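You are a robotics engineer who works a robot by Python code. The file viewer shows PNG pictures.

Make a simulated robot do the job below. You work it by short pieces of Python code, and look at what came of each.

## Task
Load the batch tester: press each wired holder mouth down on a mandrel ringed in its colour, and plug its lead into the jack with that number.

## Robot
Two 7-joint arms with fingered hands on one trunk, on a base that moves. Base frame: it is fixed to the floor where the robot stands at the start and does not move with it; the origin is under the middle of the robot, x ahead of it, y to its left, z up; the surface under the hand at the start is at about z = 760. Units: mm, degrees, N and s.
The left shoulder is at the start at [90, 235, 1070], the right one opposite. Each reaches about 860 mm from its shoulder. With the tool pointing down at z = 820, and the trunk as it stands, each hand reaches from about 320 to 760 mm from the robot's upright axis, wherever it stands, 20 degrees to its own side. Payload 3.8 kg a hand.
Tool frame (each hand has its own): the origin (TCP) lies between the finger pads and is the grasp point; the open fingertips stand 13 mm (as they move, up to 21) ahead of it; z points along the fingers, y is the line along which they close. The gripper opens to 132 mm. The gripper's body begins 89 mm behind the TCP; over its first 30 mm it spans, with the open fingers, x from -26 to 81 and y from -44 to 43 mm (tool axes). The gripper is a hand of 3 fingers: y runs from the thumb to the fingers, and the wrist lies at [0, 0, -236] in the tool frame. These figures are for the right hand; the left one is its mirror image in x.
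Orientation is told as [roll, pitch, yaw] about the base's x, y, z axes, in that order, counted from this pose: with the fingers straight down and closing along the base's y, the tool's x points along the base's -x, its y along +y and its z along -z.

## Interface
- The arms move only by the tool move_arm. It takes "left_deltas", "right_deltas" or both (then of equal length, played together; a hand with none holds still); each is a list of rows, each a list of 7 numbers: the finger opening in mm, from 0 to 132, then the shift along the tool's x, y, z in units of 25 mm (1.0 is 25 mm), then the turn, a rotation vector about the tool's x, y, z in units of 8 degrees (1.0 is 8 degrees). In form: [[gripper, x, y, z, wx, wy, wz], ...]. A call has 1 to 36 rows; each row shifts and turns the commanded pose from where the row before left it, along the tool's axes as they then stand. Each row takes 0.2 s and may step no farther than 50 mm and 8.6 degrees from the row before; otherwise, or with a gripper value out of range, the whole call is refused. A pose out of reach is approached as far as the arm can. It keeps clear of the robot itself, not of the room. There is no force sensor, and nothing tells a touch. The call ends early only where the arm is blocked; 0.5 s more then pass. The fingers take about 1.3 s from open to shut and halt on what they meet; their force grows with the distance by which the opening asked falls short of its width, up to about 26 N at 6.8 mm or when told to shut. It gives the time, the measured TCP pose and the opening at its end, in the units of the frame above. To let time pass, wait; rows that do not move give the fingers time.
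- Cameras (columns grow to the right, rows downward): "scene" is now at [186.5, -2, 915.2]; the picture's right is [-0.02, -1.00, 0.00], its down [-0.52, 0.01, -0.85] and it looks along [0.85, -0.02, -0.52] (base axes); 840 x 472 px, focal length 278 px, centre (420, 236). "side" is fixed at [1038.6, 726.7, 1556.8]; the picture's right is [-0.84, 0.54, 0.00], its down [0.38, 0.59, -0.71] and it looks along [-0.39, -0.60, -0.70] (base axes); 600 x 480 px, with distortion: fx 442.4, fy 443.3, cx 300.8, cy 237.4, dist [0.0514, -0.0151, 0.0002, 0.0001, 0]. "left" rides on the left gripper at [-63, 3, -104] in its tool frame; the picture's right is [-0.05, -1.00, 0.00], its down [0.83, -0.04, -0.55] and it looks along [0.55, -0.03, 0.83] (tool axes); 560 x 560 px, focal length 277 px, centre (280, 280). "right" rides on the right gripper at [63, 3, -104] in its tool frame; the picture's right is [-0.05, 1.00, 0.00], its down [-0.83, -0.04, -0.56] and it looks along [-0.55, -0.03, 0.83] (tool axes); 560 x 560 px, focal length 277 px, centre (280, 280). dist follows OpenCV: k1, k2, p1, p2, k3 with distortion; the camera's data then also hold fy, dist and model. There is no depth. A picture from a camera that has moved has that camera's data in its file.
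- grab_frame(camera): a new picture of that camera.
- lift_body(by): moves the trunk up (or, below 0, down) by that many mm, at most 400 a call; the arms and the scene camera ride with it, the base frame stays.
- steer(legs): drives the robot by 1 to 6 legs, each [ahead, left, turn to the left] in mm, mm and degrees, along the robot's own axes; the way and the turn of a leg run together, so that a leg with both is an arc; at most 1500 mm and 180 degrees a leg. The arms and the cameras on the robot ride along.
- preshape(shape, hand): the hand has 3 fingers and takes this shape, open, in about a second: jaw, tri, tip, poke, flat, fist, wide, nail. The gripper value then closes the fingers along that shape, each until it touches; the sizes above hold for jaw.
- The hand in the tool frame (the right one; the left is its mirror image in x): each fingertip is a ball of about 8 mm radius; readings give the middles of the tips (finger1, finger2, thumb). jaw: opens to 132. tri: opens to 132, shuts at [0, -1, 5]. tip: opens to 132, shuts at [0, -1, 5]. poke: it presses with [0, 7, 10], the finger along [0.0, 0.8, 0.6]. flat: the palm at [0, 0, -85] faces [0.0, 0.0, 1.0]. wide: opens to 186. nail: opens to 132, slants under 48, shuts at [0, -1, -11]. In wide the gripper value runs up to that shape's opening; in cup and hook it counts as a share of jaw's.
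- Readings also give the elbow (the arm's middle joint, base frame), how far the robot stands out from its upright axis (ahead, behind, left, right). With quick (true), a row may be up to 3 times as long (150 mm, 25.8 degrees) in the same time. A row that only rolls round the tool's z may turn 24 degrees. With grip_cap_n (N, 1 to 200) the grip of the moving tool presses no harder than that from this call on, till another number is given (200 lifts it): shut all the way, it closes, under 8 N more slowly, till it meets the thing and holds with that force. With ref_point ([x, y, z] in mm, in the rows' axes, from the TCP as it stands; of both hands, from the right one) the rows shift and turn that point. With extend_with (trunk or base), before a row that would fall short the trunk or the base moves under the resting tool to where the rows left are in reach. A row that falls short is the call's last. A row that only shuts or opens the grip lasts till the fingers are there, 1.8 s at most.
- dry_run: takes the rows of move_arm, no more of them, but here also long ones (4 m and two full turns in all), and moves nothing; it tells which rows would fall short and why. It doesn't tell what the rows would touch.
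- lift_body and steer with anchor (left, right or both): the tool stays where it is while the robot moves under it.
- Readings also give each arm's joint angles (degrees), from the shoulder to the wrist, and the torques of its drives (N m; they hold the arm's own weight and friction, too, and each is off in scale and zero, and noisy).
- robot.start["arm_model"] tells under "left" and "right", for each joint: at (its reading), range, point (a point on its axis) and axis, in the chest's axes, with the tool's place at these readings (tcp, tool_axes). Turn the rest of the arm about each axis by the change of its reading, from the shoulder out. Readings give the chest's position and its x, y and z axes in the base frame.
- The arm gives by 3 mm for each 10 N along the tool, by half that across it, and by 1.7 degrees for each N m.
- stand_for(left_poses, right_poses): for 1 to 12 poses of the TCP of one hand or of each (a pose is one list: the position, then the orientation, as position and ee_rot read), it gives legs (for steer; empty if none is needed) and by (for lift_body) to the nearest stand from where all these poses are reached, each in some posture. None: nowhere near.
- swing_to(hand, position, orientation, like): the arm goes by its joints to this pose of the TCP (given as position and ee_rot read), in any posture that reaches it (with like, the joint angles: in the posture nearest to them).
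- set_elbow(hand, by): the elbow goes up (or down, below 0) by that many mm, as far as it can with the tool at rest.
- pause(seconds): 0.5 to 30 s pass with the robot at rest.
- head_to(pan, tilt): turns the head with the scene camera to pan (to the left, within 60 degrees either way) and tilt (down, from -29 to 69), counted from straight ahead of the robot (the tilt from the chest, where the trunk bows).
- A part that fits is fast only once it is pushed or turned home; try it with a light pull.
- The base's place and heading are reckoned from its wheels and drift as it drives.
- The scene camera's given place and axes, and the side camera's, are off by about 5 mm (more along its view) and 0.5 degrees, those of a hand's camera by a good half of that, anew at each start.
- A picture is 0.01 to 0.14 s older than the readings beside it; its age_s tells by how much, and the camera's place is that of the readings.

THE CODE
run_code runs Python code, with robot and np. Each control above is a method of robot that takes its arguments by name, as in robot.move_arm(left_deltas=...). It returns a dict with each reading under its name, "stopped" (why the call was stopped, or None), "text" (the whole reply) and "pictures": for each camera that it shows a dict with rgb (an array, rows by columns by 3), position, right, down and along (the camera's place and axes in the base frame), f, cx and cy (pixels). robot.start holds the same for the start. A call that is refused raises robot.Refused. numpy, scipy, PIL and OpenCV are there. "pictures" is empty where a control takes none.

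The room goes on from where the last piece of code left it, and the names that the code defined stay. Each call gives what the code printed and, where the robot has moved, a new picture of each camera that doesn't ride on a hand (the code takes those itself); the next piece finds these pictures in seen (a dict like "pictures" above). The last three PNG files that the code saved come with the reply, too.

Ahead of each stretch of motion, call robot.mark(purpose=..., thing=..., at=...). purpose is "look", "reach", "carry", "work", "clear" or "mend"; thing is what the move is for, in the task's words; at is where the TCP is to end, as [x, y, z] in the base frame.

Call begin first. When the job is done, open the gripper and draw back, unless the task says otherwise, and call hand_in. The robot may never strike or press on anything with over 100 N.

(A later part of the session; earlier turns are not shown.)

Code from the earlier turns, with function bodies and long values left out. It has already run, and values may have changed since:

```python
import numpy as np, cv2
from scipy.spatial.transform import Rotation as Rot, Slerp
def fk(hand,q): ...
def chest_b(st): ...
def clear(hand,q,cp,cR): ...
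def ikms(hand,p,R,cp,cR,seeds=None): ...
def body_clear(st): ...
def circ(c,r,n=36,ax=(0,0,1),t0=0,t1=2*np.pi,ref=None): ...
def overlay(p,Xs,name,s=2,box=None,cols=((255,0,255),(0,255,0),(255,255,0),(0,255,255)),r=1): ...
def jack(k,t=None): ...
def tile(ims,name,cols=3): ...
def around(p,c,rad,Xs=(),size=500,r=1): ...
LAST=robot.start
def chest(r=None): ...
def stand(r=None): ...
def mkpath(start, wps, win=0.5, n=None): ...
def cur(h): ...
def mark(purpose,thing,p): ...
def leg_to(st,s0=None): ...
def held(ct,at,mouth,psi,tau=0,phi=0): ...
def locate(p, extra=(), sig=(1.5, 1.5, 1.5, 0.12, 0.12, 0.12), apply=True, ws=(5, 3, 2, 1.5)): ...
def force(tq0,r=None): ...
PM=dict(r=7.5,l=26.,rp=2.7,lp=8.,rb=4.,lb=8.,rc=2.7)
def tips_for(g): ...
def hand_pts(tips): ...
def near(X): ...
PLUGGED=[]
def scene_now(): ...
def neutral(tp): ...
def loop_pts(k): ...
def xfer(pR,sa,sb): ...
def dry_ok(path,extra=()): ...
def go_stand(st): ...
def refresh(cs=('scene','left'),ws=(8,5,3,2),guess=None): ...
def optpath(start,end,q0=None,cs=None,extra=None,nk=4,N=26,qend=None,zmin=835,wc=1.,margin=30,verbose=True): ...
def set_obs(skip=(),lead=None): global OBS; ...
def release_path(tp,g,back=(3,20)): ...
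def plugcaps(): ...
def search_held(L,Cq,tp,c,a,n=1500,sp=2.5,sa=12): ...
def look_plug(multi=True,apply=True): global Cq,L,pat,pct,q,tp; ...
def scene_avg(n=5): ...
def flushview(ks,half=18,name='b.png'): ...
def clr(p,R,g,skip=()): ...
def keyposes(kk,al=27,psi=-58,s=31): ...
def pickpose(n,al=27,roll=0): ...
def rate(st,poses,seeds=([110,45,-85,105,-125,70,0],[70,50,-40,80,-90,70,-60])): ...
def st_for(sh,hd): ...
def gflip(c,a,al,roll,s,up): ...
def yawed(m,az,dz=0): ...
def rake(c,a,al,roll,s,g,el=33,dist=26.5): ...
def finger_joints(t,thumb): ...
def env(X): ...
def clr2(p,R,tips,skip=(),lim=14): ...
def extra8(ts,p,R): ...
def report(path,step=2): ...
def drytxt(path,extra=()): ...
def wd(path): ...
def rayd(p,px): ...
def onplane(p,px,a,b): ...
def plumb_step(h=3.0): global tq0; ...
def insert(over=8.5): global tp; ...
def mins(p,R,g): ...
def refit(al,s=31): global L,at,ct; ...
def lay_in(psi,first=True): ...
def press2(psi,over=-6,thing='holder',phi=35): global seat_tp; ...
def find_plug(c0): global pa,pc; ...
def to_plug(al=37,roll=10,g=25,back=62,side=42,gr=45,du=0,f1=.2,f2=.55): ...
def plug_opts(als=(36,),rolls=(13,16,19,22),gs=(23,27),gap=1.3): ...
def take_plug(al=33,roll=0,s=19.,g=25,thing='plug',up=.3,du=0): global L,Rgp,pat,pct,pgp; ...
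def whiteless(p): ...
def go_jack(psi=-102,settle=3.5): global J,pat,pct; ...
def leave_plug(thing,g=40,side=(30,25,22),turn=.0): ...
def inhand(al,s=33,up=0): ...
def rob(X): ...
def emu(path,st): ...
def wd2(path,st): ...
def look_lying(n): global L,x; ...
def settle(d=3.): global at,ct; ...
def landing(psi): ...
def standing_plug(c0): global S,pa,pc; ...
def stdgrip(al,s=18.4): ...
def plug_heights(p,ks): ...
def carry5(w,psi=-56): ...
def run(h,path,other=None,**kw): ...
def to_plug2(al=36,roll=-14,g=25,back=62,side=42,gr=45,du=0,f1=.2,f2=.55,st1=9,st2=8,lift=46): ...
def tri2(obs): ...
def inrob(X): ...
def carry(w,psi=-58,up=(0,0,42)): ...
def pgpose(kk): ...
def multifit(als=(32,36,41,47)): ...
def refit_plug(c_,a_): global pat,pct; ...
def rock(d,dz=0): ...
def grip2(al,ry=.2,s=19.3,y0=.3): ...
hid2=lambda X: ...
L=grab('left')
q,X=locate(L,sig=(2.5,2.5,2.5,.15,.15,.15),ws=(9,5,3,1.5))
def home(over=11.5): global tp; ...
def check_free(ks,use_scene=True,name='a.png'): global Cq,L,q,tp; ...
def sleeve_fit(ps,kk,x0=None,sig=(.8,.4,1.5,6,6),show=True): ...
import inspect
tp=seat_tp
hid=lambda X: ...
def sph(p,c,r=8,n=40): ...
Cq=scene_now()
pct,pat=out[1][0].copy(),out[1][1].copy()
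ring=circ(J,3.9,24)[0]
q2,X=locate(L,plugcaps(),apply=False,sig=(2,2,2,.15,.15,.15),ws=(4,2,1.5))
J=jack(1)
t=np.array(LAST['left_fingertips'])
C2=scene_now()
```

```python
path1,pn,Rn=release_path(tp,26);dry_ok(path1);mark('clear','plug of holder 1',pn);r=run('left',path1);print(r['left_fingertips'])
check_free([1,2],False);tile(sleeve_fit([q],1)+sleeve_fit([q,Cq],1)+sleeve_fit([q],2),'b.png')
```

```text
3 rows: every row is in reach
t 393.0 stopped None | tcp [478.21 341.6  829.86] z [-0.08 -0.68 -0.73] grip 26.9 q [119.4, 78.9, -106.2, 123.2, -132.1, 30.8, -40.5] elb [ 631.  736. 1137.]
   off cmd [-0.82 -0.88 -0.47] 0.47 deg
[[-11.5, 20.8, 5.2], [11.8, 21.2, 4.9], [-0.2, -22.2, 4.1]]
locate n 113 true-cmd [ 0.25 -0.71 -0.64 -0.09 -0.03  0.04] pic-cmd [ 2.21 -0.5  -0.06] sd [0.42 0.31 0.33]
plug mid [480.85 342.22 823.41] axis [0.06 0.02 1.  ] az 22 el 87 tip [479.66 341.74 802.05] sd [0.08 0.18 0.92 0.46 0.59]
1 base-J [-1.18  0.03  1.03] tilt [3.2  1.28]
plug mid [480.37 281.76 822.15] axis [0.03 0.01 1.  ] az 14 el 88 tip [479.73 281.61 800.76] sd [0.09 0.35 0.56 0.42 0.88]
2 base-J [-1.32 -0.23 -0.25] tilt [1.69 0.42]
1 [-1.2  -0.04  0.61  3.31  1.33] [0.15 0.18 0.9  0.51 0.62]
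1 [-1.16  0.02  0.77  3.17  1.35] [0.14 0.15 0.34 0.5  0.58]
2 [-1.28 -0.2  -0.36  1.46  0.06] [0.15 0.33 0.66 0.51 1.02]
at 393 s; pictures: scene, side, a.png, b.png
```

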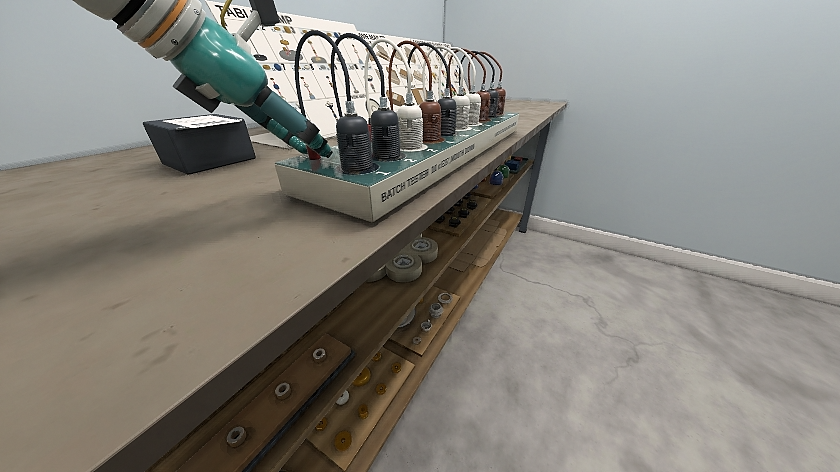

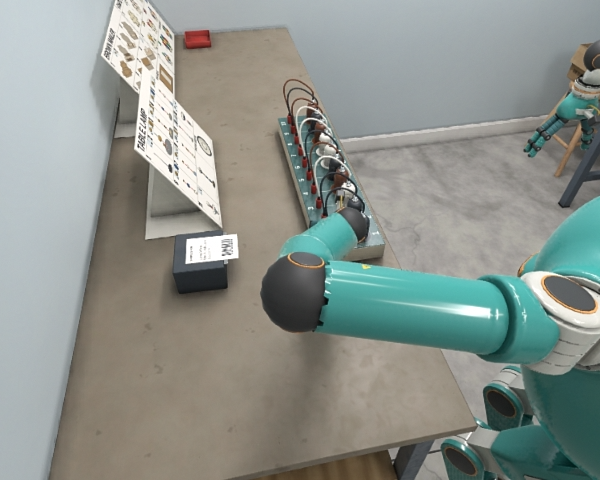

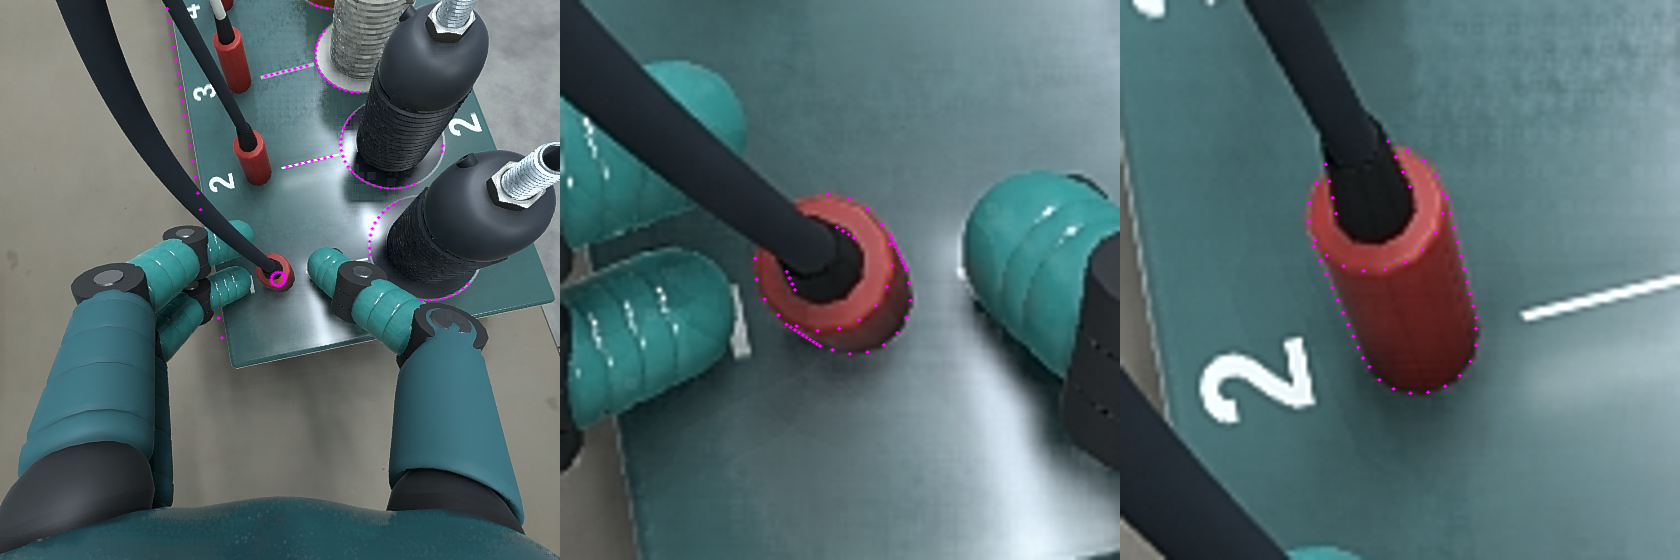

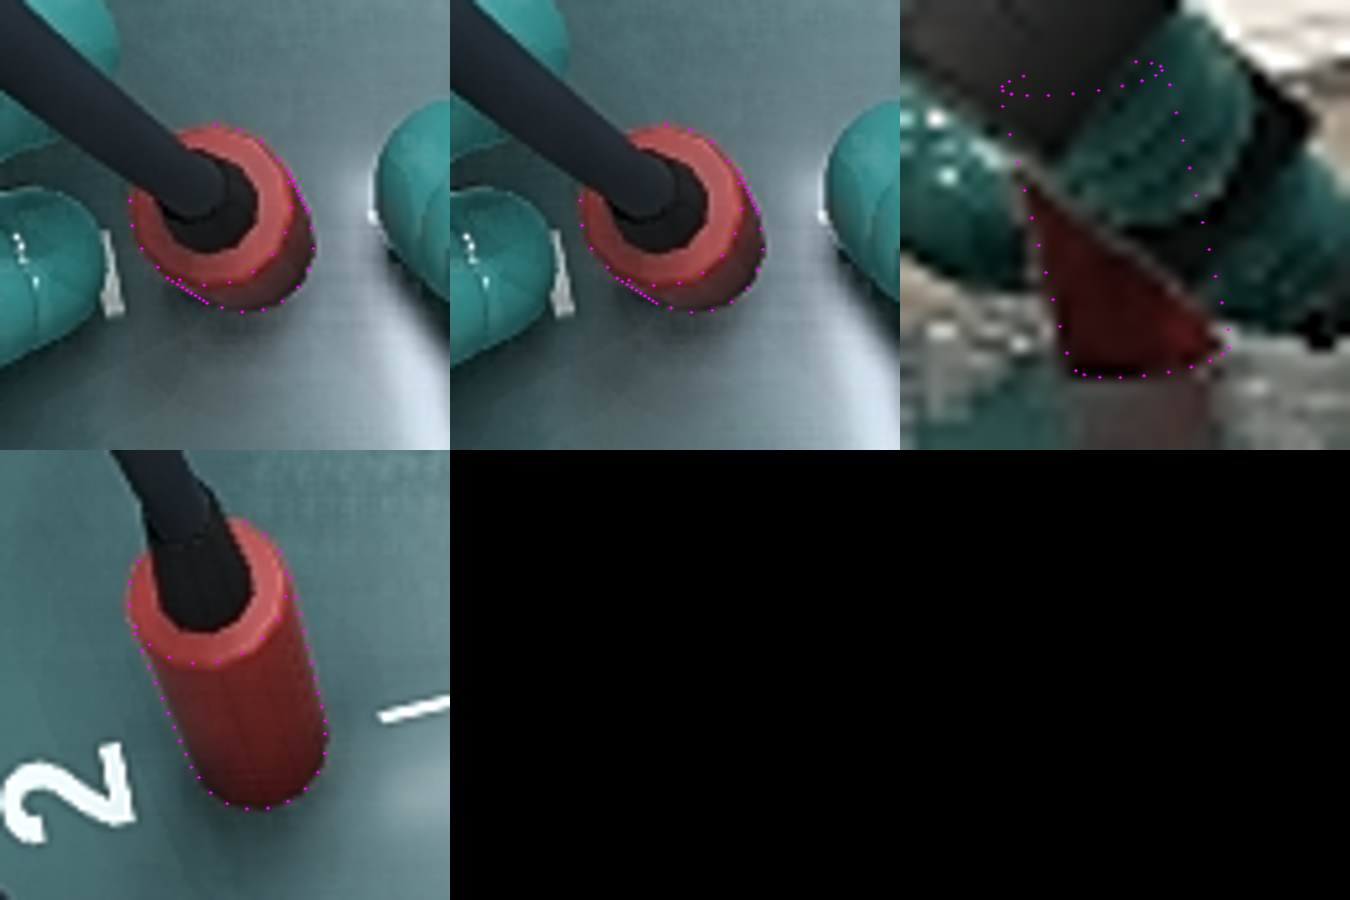

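```python
PLUGGED.append(1) if 1 not in PLUGGED else None
check_free([1,2],False)
print('pinch height now',tp[0]+tp[1]@[.6,.3,4.3]-J)
c4,a4=grip2(40,.16,19.3);pG,RG=held(c4,a4,J+[0,0,.9],-99);print(pG-cur('left')[0],np.degrees(Rot.from_matrix(RG@cur('left')[1].T).as_rotvec()))
set_obs();print(clr(pG,RG,26),wd([(pG,RG,0)]))
```

```text
locate n 97 true-cmd [-0.07  0.   -0.12 -0.06 -0.03  0.03] pic-cmd [1.96 0.21 0.58] sd [0.43 0.31 0.33]
plug mid [480.79 342.22 823.32] axis [0.06 0.02 1.  ] az 23 el 87 tip [479.61 341.72 801.96] sd [0.08 0.18 0.92 0.45 0.59]
1 base-J [-1.23  0.02  0.94] tilt [3.16 1.33]
plug mid [480.33 281.76 822.08] axis [0.03 0.01 1.  ] az 15 el 88 tip [479.7  281.59 800.69] sd [0.09 0.35 0.56 0.42 0.89]
2 base-J [-1.35 -0.24 -0.31] tilt [1.69 0.45]
pinch height now [-2.01 -2.72 16.68]
[2.14 3.14 3.17] [-7.16 -0.69 -3.58]
{'tester': (6.0, [12, 21, 5]), 'loop1': (10.2, [-12, 21, 5]), 'plug1': (6.3, [0, -22, 4])} [365]
at 393 s; pictures: a.png
```

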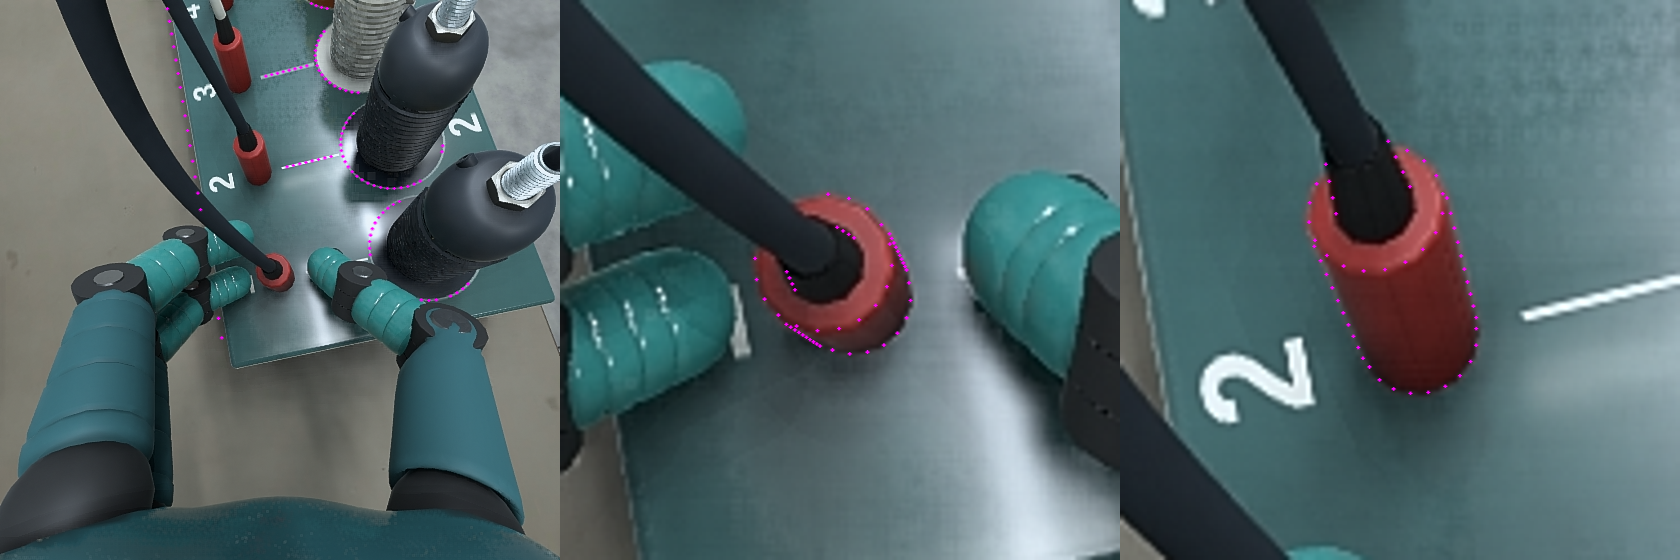

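```python
c4,a4=grip2(39,.17,19.2);pG,RG=held(c4,a4,J+[-.5,0,.5],-99)
path=mkpath(cur('left'),[(pG,RG,24,30,24)],win=.25);path+=[(pG,RG,24)];dry_ok(path)
mark('reach','plug of holder 1',pG);r=run('left',path);tq0=np.array(LAST['left_joint torques'])
r=run('left',[(pG,RG,0)]);print(r['left_fingertips'],force(tq0));pct,pat=c4.copy(),a4.copy();look_plug(False)
t=np.array(LAST['left_fingertips']);print((t-pct)@pat,[(tp[0]+tp[1]@tt-J).round(1).tolist() for tt in t])
```

```text
5 rows: every row is in reach
t 394.2 stopped None | tcp [480.04 343.8  832.96] z [-0.12 -0.77 -0.63] grip 24.0 q [110.5, 82.7, -100.5, 125.1, -148.0, 25.5, -35.8] elb [ 638.  759. 1115.]
   off cmd [-0.82 -1.18  0.78] 0.63 deg
t 395.5 stopped None | tcp [479.81 344.14 833.26] z [-0.12 -0.77 -0.63] grip 7.8 q [110.6, 82.8, -100.5, 125.2, -147.9, 25.5, -35.9] elb [ 638.  759. 1115.]
   off cmd [-1.05 -0.84  1.08] 0.73 deg
[[-11.9, 7.5, 3.7], [12.0, 10.7, 5.4], [-0.3, -12.3, 3.6]] [-0.5   0.18  0.54]
locate n 127 true-cmd [-0.12 -0.18 -0.05  0.18 -0.03 -0.09] pic-cmd [ 0.46 -0.65  1.28] sd [0.41 0.28 0.31]
plug in hand [14.93 -3.94 15.93] [-0.73  0.23 -0.65] alpha 40.2 s=18.7 at [1.31 0.4  3.87] sd [0.24 0.18 0.37 0.79 0.8 ]
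tip-J [-2.3   0.02 -7.64] axis [0.08 0.02 1.  ]
[30.08 12.32 17.1 ] [[2.4, -8.9, 30.8], [12.6, 2.5, 12.0], [-12.7, 3.5, 18.7]]
at 395 s; pictures: scene, side, a.png
```

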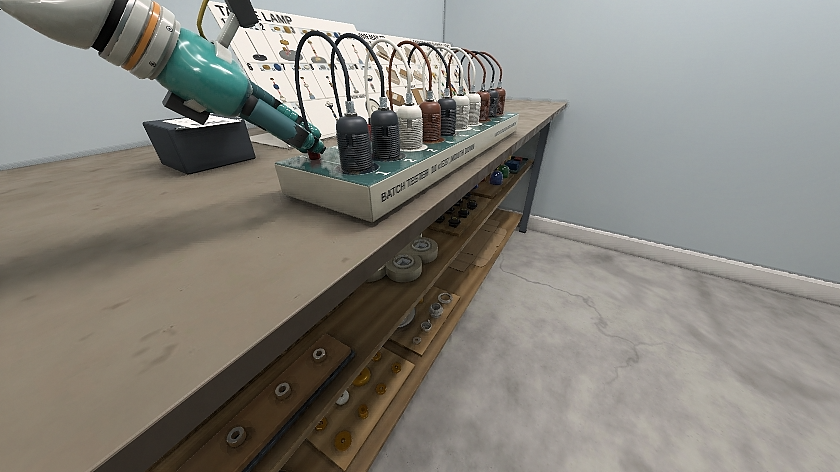

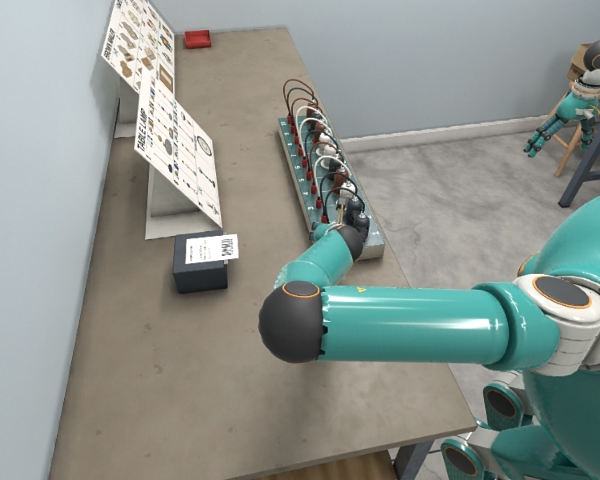

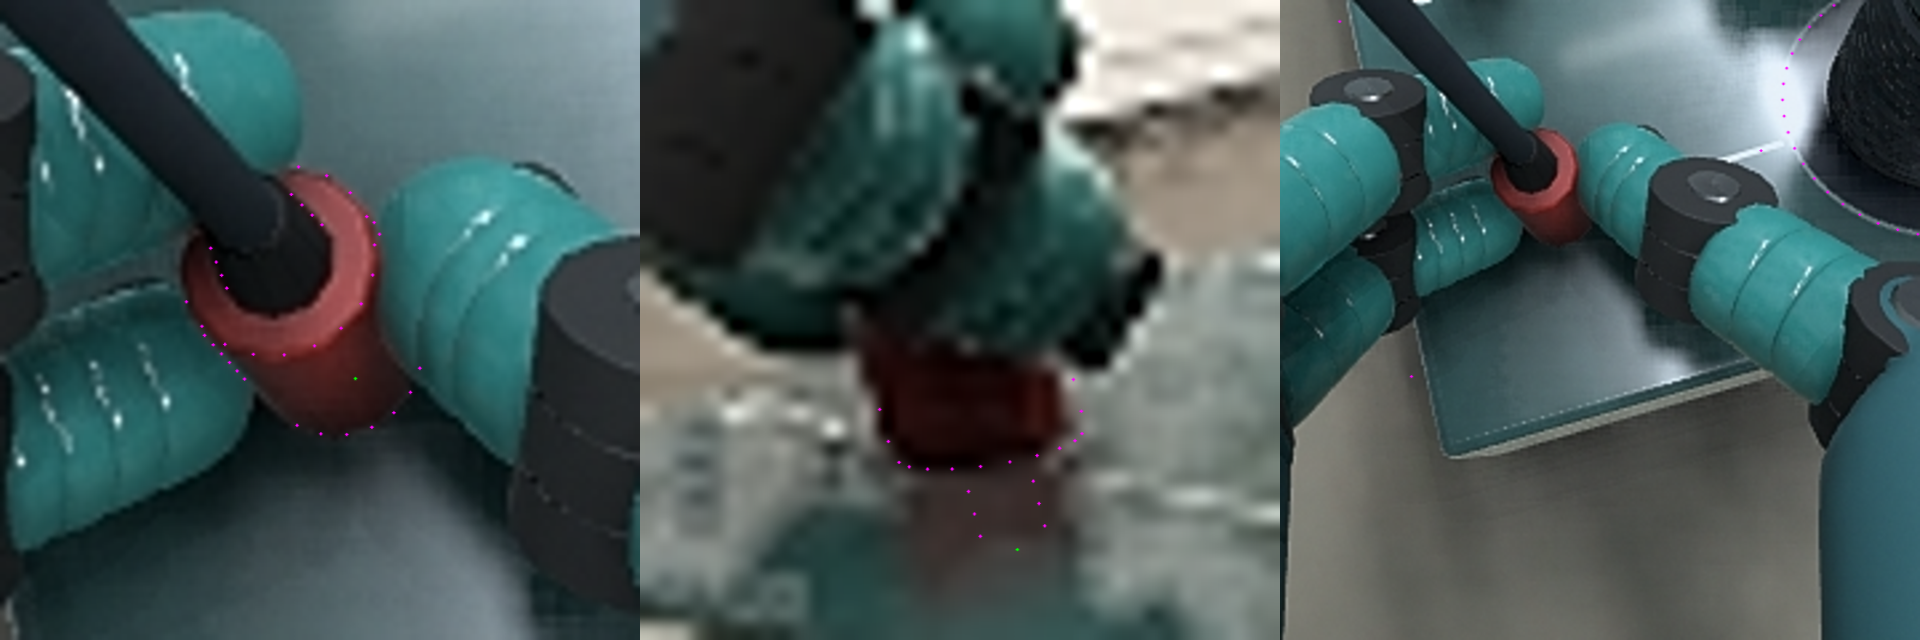

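```python
home(11.5)
```

```text
8 rows: every row is in reach
t 397.3 stopped None | tcp [477.03 343.29 831.86] z [-0.07 -0.77 -0.64] grip 8.6 q [109.9, 80.7, -100.4, 126.0, -151.8, 30.5, -35.3] elb [ 638.  749. 1116.]
   off cmd [-2.89 -0.99 11.9 ] 0.87 deg
force [-1.56 -1.49 17.19] [[-11.3, 6.9, 3.3], [11.7, 12.2, 3.9], [0.6, -11.5, 3.1]]
locate n 124 true-cmd [-1.16  0.03  1.55 -0.37 -0.05 -0.22] pic-cmd [ 0.05 -0.54  1.34] sd [0.41 0.27 0.46]
plug in hand [16.5  -2.95 16.37] [-0.73  0.23 -0.64] alpha 39.6 s=18.7 at [2.76 1.35 4.44] sd [0.27 0.21 0.43 0.9  1.04]
tip-J [-0.47  0.27 -8.03] axis [-0.01 -0.    1.  ]
tips over top [[-0.5, -8.6, 31.4], [12.7, 2.6, 15.4], [-13.2, 3.7, 18.5]]
at 397 s; pictures: scene, side, a.png
```

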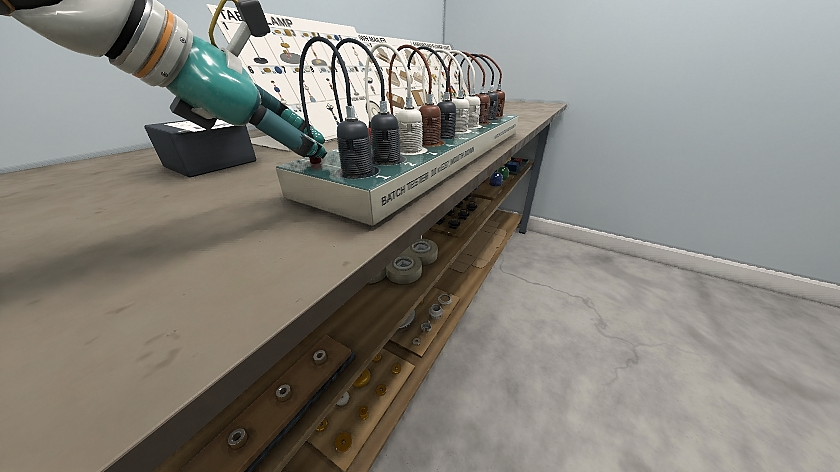

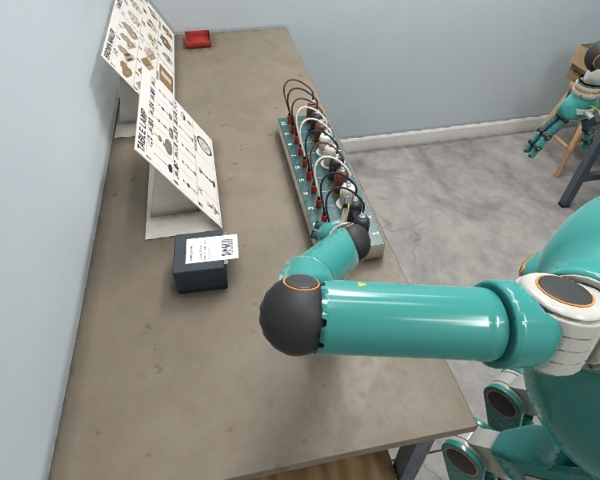

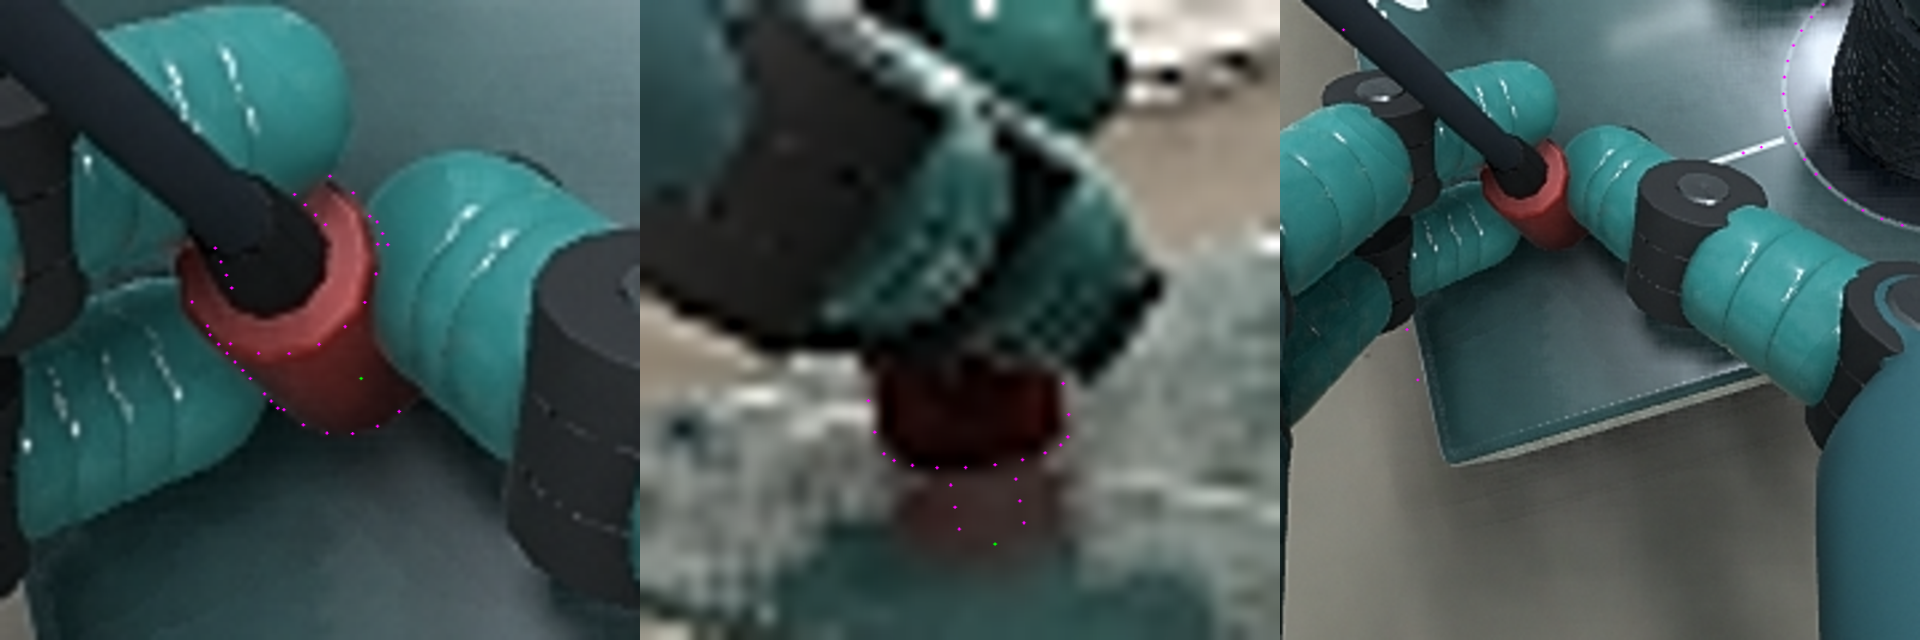

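```python
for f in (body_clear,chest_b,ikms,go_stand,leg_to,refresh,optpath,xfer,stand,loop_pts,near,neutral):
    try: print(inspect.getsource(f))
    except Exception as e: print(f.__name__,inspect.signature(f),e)
print(stand(),body_clear(stand()),body_clear((132,483,-50)),chest())
```

```text
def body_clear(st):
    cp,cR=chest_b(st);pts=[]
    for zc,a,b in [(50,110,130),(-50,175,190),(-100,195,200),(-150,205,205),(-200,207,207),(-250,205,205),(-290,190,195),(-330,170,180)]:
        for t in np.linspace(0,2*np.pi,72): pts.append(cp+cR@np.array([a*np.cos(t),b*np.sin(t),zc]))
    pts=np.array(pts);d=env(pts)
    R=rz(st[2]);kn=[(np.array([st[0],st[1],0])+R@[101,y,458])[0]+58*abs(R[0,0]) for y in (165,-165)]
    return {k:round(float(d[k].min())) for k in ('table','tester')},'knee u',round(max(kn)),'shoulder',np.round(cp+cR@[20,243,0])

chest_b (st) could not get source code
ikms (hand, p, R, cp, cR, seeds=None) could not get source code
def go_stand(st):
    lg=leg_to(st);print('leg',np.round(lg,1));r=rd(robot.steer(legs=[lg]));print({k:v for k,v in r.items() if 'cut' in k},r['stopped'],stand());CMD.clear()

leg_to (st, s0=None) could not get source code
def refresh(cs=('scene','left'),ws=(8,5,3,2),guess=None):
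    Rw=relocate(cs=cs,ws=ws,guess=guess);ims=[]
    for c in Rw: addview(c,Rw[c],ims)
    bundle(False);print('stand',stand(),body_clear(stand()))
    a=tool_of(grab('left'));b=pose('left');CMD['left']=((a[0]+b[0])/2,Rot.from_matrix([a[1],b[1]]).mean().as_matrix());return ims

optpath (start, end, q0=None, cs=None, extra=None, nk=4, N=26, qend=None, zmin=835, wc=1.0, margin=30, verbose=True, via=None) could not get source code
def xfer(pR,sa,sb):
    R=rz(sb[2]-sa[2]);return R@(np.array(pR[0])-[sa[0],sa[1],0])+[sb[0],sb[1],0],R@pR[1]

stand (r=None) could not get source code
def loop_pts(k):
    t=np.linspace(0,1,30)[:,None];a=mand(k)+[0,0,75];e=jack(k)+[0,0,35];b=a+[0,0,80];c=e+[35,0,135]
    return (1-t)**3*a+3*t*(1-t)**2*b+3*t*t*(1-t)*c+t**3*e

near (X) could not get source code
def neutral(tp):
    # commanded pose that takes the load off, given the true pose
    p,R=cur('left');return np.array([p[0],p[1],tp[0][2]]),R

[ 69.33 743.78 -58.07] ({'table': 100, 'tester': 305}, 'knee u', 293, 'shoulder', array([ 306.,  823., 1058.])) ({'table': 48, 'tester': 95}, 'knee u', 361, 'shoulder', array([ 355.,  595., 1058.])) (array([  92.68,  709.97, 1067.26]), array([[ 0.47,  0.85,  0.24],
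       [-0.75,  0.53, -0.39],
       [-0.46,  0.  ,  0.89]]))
at 397 s; pictures: none, as the robot has not moved
```

```python
import itertools,time
def body_clear2(st):
    cp,cR=chest_b(st);pts=[]
    for zc,a,b in [(50,110,130),(-50,175,190),(-100,195,200),(-150,205,205),(-200,207,207),(-250,205,205),(-290,190,195),(-330,170,180)]:
        for t in np.linspace(0,2*np.pi,72): pts.append(cp+cR@np.array([a*np.cos(t),b*np.sin(t),zc]))
    d=env(np.array(pts));return {k_:round(float(d[k_].min())) for k_ in d if k_ in('table','tester','arcs','mand')}
c4,a4=grip2(40,.18,19.2)
P6=held(c4,a4,jack(6),-178);P9=held(c4,a4,jack(9),-178)
print(P6,P6[0]-236*P6[1][:,2])
seeds=[[110,45,-85,105,-125,70,0],[70,50,-40,80,-90,70,-60],[110,85,-100,90,-120,-40,-60],[110,70,-100,70,-30,70,-120]]
t0=time.time()
for hd in (-58,-45):
  for sv_ in (300,380,460,540):
    st=st_for((350,sv_),hd);rate(st,[('6',P6),('9',P9)],seeds);print('    ',body_clear2(st))
print(time.time()-t0)
```

```text
(array([484.29,  42.43, 831.72]), array([[ 0.62, -0.11, -0.77],
       [-0.21, -0.98, -0.03],
       [-0.75,  0.18, -0.63]])) [666.95  48.81 981.02]
(113, 220, -58) ({'table': 59, 'tester': 75}, 'knee u', 337, 'shoulder', array([ 350.,  300., 1058.]))
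     6 e0 q7:0 table16 | 9 e8 q3:0 teste71
     {'table': 59, 'tester': 75, 'mand': 95, 'arcs': 99}
(113, 300, -58) ({'table': 59, 'tester': 75}, 'knee u', 337, 'shoulder', array([ 350.,  380., 1058.]))
     6 e3 q7:0 table21 | 9 e0 q5:3 teste74
     {'table': 59, 'tester': 75, 'mand': 93, 'arcs': 100}
(113, 380, -58) ({'table': 59, 'tester': 79}, 'knee u', 337, 'shoulder', array([ 350.,  460., 1058.]))
     6 e17 q6:0 teste22 | 9 e18 q5:3 teste73
     {'table': 59, 'tester': 79, 'mand': 103, 'arcs': 104}
(113, 460, -58) ({'table': 59, 'tester': 100}, 'knee u', 337, 'shoulder', array([ 350.,  540., 1058.]))
     6 e0 q5:2 teste74 | 9 e70 q5:6 teste72
     {'table': 59, 'tester': 100, 'mand': 126, 'arcs': 128}
(137, 169, -45) ({'table': 48, 'tester': 62}, 'knee u', 366, 'shoulder', array([ 350.,  300., 1058.]))
     6 e0 q7:0 table20 | 9 e0 q3:1 teste74
     {'table': 48, 'tester': 62, 'mand': 78, 'arcs': 80}
(137, 249, -45) ({'table': 48, 'tester': 62}, 'knee u', 366, 'shoulder', array([ 350.,  380., 1058.]))
     6 e1 q7:0 table19 | 9 e0 q3:4 teste74
     {'table': 48, 'tester': 62, 'mand': 78, 'arcs': 79}
(137, 329, -45) ({'table': 48, 'tester': 62}, 'knee u', 366, 'shoulder', array([ 350.,  460., 1058.]))
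     6 e0 q3:0 teste74 | 9 e18 q5:3 teste73
     {'table': 48, 'tester': 62, 'mand': 80, 'arcs': 79}
(137, 409, -45) ({'table': 48, 'tester': 70}, 'knee u', 366, 'shoulder', array([ 350.,  540., 1058.]))
     6 e0 q3:4 teste74 | 9 e69 q5:4 teste72
     {'table': 48, 'tester': 70, 'mand': 90, 'arcs': 93}
10.341886758804321
at 397 s; pictures: none, as the robot has not moved
```

```python
import types
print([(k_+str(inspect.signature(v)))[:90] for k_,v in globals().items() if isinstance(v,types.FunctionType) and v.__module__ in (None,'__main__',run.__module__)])
print(hand_pts(tips_for(24)).round())
```

```text
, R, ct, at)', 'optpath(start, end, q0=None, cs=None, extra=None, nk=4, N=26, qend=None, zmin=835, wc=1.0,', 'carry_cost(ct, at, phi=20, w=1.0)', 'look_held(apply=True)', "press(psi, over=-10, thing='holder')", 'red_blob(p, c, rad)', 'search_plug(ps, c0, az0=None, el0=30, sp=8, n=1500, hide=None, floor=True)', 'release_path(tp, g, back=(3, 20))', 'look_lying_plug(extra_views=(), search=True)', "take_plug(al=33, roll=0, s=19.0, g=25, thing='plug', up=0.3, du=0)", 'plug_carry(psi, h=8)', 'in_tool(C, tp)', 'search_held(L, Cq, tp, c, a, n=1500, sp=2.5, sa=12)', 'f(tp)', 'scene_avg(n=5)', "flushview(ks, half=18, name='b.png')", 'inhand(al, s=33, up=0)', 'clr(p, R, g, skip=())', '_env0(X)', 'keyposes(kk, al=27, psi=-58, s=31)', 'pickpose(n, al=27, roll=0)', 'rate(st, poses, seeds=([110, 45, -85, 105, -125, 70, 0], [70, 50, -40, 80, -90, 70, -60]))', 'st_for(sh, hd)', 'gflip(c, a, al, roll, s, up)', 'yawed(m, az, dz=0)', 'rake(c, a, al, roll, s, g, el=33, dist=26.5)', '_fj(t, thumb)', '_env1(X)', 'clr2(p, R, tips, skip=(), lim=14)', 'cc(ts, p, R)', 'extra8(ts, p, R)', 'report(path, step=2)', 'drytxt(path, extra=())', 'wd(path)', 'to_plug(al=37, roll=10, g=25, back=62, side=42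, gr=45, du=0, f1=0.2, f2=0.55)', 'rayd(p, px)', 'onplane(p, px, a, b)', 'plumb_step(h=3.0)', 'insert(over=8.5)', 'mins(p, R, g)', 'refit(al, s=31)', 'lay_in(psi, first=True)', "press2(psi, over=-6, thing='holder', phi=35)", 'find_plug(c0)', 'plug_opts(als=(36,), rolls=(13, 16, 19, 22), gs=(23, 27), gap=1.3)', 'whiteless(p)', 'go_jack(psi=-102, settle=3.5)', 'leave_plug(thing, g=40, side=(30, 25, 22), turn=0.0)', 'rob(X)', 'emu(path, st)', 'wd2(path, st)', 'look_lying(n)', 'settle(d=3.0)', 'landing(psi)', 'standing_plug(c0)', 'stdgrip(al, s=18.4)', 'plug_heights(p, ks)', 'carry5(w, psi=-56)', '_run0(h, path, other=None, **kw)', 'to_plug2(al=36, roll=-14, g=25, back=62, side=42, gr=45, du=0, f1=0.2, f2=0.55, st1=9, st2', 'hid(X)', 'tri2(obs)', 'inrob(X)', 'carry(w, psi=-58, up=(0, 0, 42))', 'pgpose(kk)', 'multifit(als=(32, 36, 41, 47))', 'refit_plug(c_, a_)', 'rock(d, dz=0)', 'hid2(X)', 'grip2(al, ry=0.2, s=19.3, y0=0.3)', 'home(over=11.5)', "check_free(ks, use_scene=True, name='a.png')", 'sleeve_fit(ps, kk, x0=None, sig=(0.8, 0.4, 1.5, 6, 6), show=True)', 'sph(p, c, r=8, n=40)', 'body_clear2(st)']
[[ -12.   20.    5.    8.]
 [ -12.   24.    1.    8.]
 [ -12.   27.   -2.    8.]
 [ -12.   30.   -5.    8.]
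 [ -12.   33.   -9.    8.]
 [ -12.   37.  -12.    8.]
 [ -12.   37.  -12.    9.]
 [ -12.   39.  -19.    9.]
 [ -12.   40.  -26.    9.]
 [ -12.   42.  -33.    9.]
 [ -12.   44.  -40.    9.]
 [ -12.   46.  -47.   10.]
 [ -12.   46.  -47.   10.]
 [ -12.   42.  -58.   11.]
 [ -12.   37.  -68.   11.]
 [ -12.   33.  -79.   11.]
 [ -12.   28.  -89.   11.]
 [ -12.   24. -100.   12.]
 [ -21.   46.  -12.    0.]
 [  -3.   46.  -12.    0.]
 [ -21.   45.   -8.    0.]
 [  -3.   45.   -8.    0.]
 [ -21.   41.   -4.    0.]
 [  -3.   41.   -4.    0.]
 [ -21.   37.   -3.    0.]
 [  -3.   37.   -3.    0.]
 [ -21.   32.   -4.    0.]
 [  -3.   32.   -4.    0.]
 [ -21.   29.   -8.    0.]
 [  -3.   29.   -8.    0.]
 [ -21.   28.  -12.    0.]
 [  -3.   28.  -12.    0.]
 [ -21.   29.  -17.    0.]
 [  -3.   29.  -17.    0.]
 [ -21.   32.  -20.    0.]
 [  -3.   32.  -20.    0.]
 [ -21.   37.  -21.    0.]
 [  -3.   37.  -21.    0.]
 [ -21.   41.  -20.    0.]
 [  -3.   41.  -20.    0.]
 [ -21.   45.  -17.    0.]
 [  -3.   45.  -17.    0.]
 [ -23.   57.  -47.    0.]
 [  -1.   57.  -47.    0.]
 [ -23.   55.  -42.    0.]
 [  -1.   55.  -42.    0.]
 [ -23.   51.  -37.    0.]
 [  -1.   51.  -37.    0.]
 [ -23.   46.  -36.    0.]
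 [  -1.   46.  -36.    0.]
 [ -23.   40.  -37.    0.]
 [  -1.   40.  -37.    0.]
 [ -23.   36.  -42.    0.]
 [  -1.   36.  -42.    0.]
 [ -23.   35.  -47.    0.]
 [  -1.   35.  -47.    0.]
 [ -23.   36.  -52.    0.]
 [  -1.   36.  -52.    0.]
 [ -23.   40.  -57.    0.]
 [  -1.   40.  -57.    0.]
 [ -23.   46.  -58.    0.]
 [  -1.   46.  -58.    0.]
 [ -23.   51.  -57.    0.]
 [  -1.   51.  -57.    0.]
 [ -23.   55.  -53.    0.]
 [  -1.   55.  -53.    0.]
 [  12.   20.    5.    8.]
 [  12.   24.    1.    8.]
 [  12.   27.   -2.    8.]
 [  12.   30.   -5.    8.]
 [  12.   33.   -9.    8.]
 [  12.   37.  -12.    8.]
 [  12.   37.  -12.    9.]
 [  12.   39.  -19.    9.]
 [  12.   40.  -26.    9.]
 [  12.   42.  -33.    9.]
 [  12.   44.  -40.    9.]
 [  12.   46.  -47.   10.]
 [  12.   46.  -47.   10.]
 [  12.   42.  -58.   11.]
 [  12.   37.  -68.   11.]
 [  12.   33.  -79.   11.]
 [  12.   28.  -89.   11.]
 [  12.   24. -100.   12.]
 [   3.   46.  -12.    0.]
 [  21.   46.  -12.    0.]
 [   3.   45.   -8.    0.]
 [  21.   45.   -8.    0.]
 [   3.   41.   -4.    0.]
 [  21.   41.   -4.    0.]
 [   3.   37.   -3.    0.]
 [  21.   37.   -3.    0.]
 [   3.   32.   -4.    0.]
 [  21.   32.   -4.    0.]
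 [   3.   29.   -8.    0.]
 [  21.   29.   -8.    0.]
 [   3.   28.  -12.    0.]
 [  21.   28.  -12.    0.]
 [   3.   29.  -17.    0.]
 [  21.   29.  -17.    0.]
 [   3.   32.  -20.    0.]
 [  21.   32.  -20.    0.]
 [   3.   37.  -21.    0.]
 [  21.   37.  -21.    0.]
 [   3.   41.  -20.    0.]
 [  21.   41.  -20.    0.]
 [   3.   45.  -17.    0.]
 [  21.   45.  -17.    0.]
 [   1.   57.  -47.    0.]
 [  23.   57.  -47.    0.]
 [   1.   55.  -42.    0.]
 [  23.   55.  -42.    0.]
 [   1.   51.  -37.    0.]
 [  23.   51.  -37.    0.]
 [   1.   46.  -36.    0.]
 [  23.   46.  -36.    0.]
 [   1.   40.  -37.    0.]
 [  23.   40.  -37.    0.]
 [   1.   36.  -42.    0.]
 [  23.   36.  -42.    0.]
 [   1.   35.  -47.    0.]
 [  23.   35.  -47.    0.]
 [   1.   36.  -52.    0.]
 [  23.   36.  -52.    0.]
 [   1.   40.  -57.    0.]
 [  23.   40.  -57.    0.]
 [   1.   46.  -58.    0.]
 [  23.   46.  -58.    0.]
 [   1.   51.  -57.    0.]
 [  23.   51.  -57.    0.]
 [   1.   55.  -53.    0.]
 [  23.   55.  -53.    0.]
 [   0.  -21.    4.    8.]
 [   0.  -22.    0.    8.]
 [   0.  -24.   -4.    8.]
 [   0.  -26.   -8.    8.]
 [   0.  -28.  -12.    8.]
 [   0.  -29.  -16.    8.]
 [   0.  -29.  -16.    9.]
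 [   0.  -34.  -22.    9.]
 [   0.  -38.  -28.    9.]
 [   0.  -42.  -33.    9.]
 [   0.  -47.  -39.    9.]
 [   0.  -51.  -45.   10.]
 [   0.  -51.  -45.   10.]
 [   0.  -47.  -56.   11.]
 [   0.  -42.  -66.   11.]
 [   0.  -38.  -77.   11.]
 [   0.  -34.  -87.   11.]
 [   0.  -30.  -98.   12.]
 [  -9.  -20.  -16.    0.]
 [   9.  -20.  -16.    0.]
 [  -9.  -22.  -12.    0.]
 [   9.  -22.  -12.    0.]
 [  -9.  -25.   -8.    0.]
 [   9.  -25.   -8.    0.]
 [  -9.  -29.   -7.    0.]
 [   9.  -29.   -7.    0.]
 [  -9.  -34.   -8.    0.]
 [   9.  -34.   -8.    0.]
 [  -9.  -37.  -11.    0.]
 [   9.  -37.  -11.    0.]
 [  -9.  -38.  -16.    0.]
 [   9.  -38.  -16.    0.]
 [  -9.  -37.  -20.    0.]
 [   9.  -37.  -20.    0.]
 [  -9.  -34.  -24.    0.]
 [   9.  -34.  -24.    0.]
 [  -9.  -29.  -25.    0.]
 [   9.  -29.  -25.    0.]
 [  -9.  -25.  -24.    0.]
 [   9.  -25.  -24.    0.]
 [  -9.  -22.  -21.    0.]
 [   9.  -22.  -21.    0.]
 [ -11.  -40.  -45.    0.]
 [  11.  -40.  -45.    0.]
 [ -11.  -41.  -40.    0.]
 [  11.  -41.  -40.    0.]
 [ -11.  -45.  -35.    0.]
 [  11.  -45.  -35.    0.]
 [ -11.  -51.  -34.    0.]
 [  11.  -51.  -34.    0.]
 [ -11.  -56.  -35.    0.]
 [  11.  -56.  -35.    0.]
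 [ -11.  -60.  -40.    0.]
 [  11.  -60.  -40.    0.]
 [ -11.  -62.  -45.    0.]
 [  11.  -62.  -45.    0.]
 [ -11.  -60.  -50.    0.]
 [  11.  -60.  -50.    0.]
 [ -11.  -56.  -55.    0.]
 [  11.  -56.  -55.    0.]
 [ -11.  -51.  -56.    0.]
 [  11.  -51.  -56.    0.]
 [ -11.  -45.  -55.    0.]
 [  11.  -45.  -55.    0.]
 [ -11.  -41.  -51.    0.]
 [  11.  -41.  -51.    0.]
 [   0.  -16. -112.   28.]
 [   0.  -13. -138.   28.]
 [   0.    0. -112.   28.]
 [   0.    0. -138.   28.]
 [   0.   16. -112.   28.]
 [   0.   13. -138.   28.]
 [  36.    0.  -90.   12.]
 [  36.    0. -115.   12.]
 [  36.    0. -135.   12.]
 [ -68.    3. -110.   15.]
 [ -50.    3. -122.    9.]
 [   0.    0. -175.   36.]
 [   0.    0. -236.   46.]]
at 397 s; pictures: none, as the robot has not moved
```

```python
fl=[(k_+str(inspect.signature(v)))[:70] for k_,v in globals().items() if isinstance(v,types.FunctionType) and v.__module__ in (None,'__main__',run.__module__)]
print(fl[:95])
set_obs()
for al in (34,38,42,46,50):
    c4,a4=grip2(al,.16,19.2)
    for psi in (170,180,-172,-165):
        print(al,psi,{k_:v[0] for k_,v in clr(*held(c4,a4,jack(6),psi),22).items() if k_ not in ('plug6',)})
```

```text
['save(p, name, s=2, box=None)', 'ray(p, u, v)', 'onz(p, u, v, z)', 'proj(p, X)', 'tri(*obs)', 'b2w(b)', 'w2b(w)', 'projN(p, X)', "ortho(p, z, u0, u1, v0, v1, s=1.0, name='o.png', grid=50)", 'fk(hand, q)', 'onu(p, a, b, u)', 'onv(p, a, b, v)', 'v(p, ks)', 'e2R(e)', 'R2e(R)', 'unit(a)', 'rz(d)', 'rax(a, d)', 'chest_b(st)', 'sdbox(X, lo, hi)', 'env(X)', 'trunk_sd(Xc)', 'arm_spheres(hand, q)', 'clear(hand, q, cp, cR)', 'ik(hand, p, R, cp, cR, q0, wenv=1.0, wq=0.02, margin=25)', 'ikms(hand, p, R, cp, cR, seeds=None)', 'toolR(hand, z, camside)', 'hdir(psi)', 'placeR(hand, psi, al)', 'pickR(hand, mouth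, al, roll=0)', "show(h, p, R, st, n=1, tag='', seeds=[[60, 60, -20, 60, -90, 80, 30], ", 'body_clear(st)', 'camadj(p, d)', 'camB(p)', 'pj(p, X)', 'circ(c, r, n=36, ax=(0, 0, 1), t0=0, t1=6.283185307179586, ref=None)', 'seg(a, b, n)', 'edges(p, X, T, w, sig=0.6)', 'efit(model, x0, sig, ws=(6, 4, 2.5, 2), x1=None, fs=0.5)', 'overlay(p, Xs, name, s=2, box=None, cols=((255, 0, 255), (0, 255, 0), ', 'mand(k, t=None)', 'jack(k, t=None)', 'cyl_hidden(X, o, c, r, z0, z1)', 'tester_model(p, t, ks=range(1, 11), withm=True, vis=True)', 'pnp(p, obs)', 'model(x)', 'cam(c, p)', 'grab(c, n=1)', 'rev_sil(o, c, a, S, Rr, dR)', 'holder_model(p, c, a, h=None)', 'azel(az, el)', 'tile(ims, name, cols=3)', 'around(p, c, rad, Xs=(), size=500, r=1)', 'rd(r)', 'pose(h, r=None)', 'chest(r=None)', 'stand(r=None)', 'ang(Ra, Rb)', 'mkpath(start, wps, win=0.5, n=None)', 'torows(start, path)', 'simpath(h, path, q0=None, cs=None, step=2, verbose=True)', "rep(h='left', r=None)", 'cur(h)', 'dry(h, path, start=None)', 'run(h, path, other=None, **kw)', 'mark(purpose, thing, p)', 'leg_to(st, s0=None)', 'moved(p, d, c=(407, 100, 0))', 'raw(c, n=1)', 'hand_hidden(X, o, h, r=None, extra=(), tp=None)', "fitview(p, ws=(4, 2.5, 2), hands=('left', 'right'), extra=(), sig=(4, ", 'setframe(d, c=array([407., 100.,   0.]))', 'camdiff(p, q)', 'addview(c, rw, show=None, **kw)', 'bundle(verbose=True)', "relocate(cs=('scene', 'left', 'right'), ws=(12, 8, 5, 3), guess=None)", 'grasp_pose(c, a, al, roll=0, s=30, up=0)', 'rb(p, st=None)', "toolcam(p, h='left', r=None)", 'onx(p, a, b, x)', 'fit_lying(ps, c, az, hid=True, ws=(6, 4, 2.5, 2), sz=0.7)', 'perp(a)', 'fit_inhand(ps, c, a, sig=(2, 2, 2, 3, 3), ws=(5, 3, 2), ref=None)', "to_tool(c, a, h='left')", "from_tool(ct, at, h='left')", 'upR(at, psi, tau=0, phi=0)', 'held(ct,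 at, mouth, psi, tau=0, phi=0)', 'lead_shape(Lg, mp, tau, Lc=232, tipz=None, tipx=None, N=24, th0=None)', 'res2(x, ret=False)', 'camA(p)', 'camtool()', 'tool_of(p)', 'cam_at(p, tp)', 'dpose(a, b)', 'hid_tool(X, o, r=None)']
34 170 {'tester': 4.0, 'loop7': 6.0, 'plug7': 5.8, 'loop6': 7.9}
34 180 {'tester': 4.0, 'loop7': 13.7, 'plug7': 11.1, 'loop6': 7.9}
34 -172 {'tester': 4.0, 'loop6': 7.9}
34 -165 {'tester': 4.0, 'loop6': 7.9, 'loop5': 11.9, 'plug5': 9.8}
38 170 {'tester': 4.4, 'loop7': 6.1, 'plug7': 5.7, 'loop6': 8.4}
38 180 {'tester': 4.4, 'loop7': 11.3, 'plug7': 10.7, 'loop6': 8.4}
38 -172 {'tester': 4.4, 'loop6': 8.4}
38 -165 {'tester': 4.4, 'loop6': 8.4, 'loop5': 10.2, 'plug5': 10.1}
42 170 {'tester': 4.9, 'loop7': 4.5, 'plug7': 5.7, 'loop6': 8.8}
42 180 {'tester': 4.9, 'loop7': 9.8, 'plug7': 10.4, 'loop6': 8.8}
42 -172 {'tester': 4.9, 'loop6': 8.8}
42 -165 {'tester': 4.9, 'loop6': 8.8, 'loop5': 8.5, 'plug5': 10.4}
46 170 {'tester': 5.4, 'loop7': 3.4, 'plug7': 5.4, 'loop6': 9.3}
46 180 {'tester': 5.4, 'loop7': 8.2, 'plug7': 10.0, 'loop6': 9.3}
46 -172 {'tester': 5.4, 'loop7': 12.7, 'loop6': 9.3}
46 -165 {'tester': 5.4, 'loop6': 9.3, 'loop5': 7.1, 'plug5': 10.7}
50 170 {'tester': 6.0, 'loop7': 3.5, 'plug7': 5.1, 'loop6': 9.8}
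50 180 {'tester': 6.0, 'loop7': 7.8, 'plug7': 9.7, 'loop6': 9.8}
50 -172 {'tester': 6.0, 'loop7': 10.6, 'plug7': 13.7, 'loop6': 9.8, 'loop5': 13.0}
50 -165 {'tester': 6.0, 'loop6': 9.8, 'loop5': 5.9, 'plug5': 11.2}
at 397 s; pictures: none, as the robot has not moved
```

```python
qn=np.array(LAST['left_joint angles']) if 'left_joint angles' in LAST else None
print([k_ for k_ in LAST if 'left' in k_]);o=fk('left',qn);print(type(o),[np.shape(z_) for z_ in o]);print(clear('left',qn,*chest()))
for al in (36,42):
    c4,a4=grip2(al,.16,19.2)
    for psi in (-160,-155,-148,-140,-130,-120):
        print(al,psi,{k_:v[0] for k_,v in clr(*held(c4,a4,jack(6),psi),22).items() if k_ not in ('plug6',)})
t0=time.time();[fk('left',qn) for i in range(100)];print((time.time()-t0)/100)
print(robot.start['arm_model']['left'])
```

```text
['left_position', 'left_ee_rot', 'left_gripper_width', 'left_shape', 'left_fingertips', 'left_joint angles', 'left_joint torques', 'left_elbow', "left joints allow a turn about the tool's z of", 'trunk travel left (down, up)']
<class 'tuple'> [(3,), (3, 3), (7, 3), (7, 3)]
({'table': array([270.96, 280.18, 289.39, 272.86, 248.33, 223.8 , 199.26, 174.73, 154.43, 134.15, 106.69, 168.06]), 'tester': array([421.81, 420.13, 430.31, 383.27, 329.07, 276.15, 225.28, 176.99, 142.57, 110.73,  70.87, 118.23]), 'box': array([441.53, 408.21, 387.3 , 351.12, 310.92, 276.25, 249.14, 231.97, 214.42, 200.28, 185.1 , 239.09]), 'wall': array([511.02, 429.95, 348.89, 387.11, 417.32, 447.54, 477.75, 507.97, 516.97, 521.49, 522.37, 565.04]), 'board': array([621.18, 577.19, 537.03, 511.28, 479.25, 449.31, 421.86, 397.42, 373.52, 350.7 , 320.97, 347.81]), 'board2': array([989.23, 956.62, 929.63, 898.19, 860.78, 825.68, 792.94, 762.28, 740.1 , 718.52, 689.86, 677.67]), 'mand':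 array([411.64, 423.56, 447.52, 397.82, 340.14, 282.52, 224.98, 167.58, 134.65, 104.71,  68.26,  74.15]), 'trunk': array([189.52, 232.69, 306.61, 286.4 , 263.17, 245.66, 234.56, 230.4 , 251.  , 267.54, 284.39, 309.01])}, ['upper', 'upper', 'upper', 'fore', 'fore', 'fore', 'fore', 'fore', 'hand', 'hand', 'hand', 'cam'])
36 -160 {'tester': 4.2, 'loop6': 8.1, 'loop5': 6.5, 'plug5': 6.3}
36 -155 {'tester': 4.2, 'loop6': 8.1, 'loop5': 3.2, 'plug5': 2.8}
36 -148 {'tester': 4.2, 'loop6': 8.1, 'loop5': -2.3, 'plug5': -2.0}
36 -140 {'tester': 4.2, 'loop6': 8.1, 'loop5': -9.3, 'plug5': -4.5}
36 -130 {'tester': 4.2, 'loop6': 8.1, 'loop5': -2.9, 'plug5': -2.0}
36 -120 {'tester': 4.2, 'loop6': 8.1, 'loop5': 3.8, 'plug5': 4.2, 'loop4': 8.6}
42 -160 {'tester': 4.9, 'loop6': 8.8, 'loop5': 3.8, 'plug5': 7.0}
42 -155 {'tester': 4.9, 'loop6': 8.8, 'loop5': 0.6, 'plug5': 4.1}
42 -148 {'tester': 4.9, 'loop6': 8.8, 'loop5': -3.3, 'plug5': 0.2}
42 -140 {'tester': 4.9, 'loop6': 8.8, 'loop5': -6.3, 'plug5': -1.4}
42 -130 {'tester': 4.9, 'loop6': 8.8, 'loop5': -3.0, 'plug5': 0.7}
42 -120 {'tester': 4.9, 'loop6': 8.8, 'loop5': 3.0, 'plug5': 7.0, 'loop4': 11.4}
0.00020034551620483397
{'at': [105.79, 102.09, -36.94, 117.74, -56.54, 115.16, -36.23], 'range': [[-66.0, 170.0], [-23.0, 147.0], [-147.0, 147.0], [2.0, 144.0], [-164.0, 164.0], [-115.0, 115.0], [-172.0, 172.0]], 'point': [[20.0, 173.9, 0.0], [39.6, 235.2, 24.8], [47.9, 326.6, 55.5], [77.8, 530.1, 153.0], [111.4, 480.9, 233.0], [167.5, 333.5, 359.8], [193.0, 333.4, 311.0]], 'axis': [[0.0, -0.9553, -0.2955], [-0.2721, -0.2844, 0.9193], [-0.0854, -0.9444, -0.3174], [0.9296, 0.0391, -0.3664], [-0.2775, 0.7285, -0.6264], [0.7148, 0.5922, 0.372], [-0.463, 0.0021, 0.8864]], 'slides': [False, False, False, False, False, False, False], 'tcp': [277.0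, 333.0, 150.3], 'tool_axes': [[-0.8864, -0.0014, -0.463], [-0.0003, 1.0, -0.0026], [0.463, -0.0021, -0.8864]]}
at 397 s; pictures: none, as the robot has not moved
```

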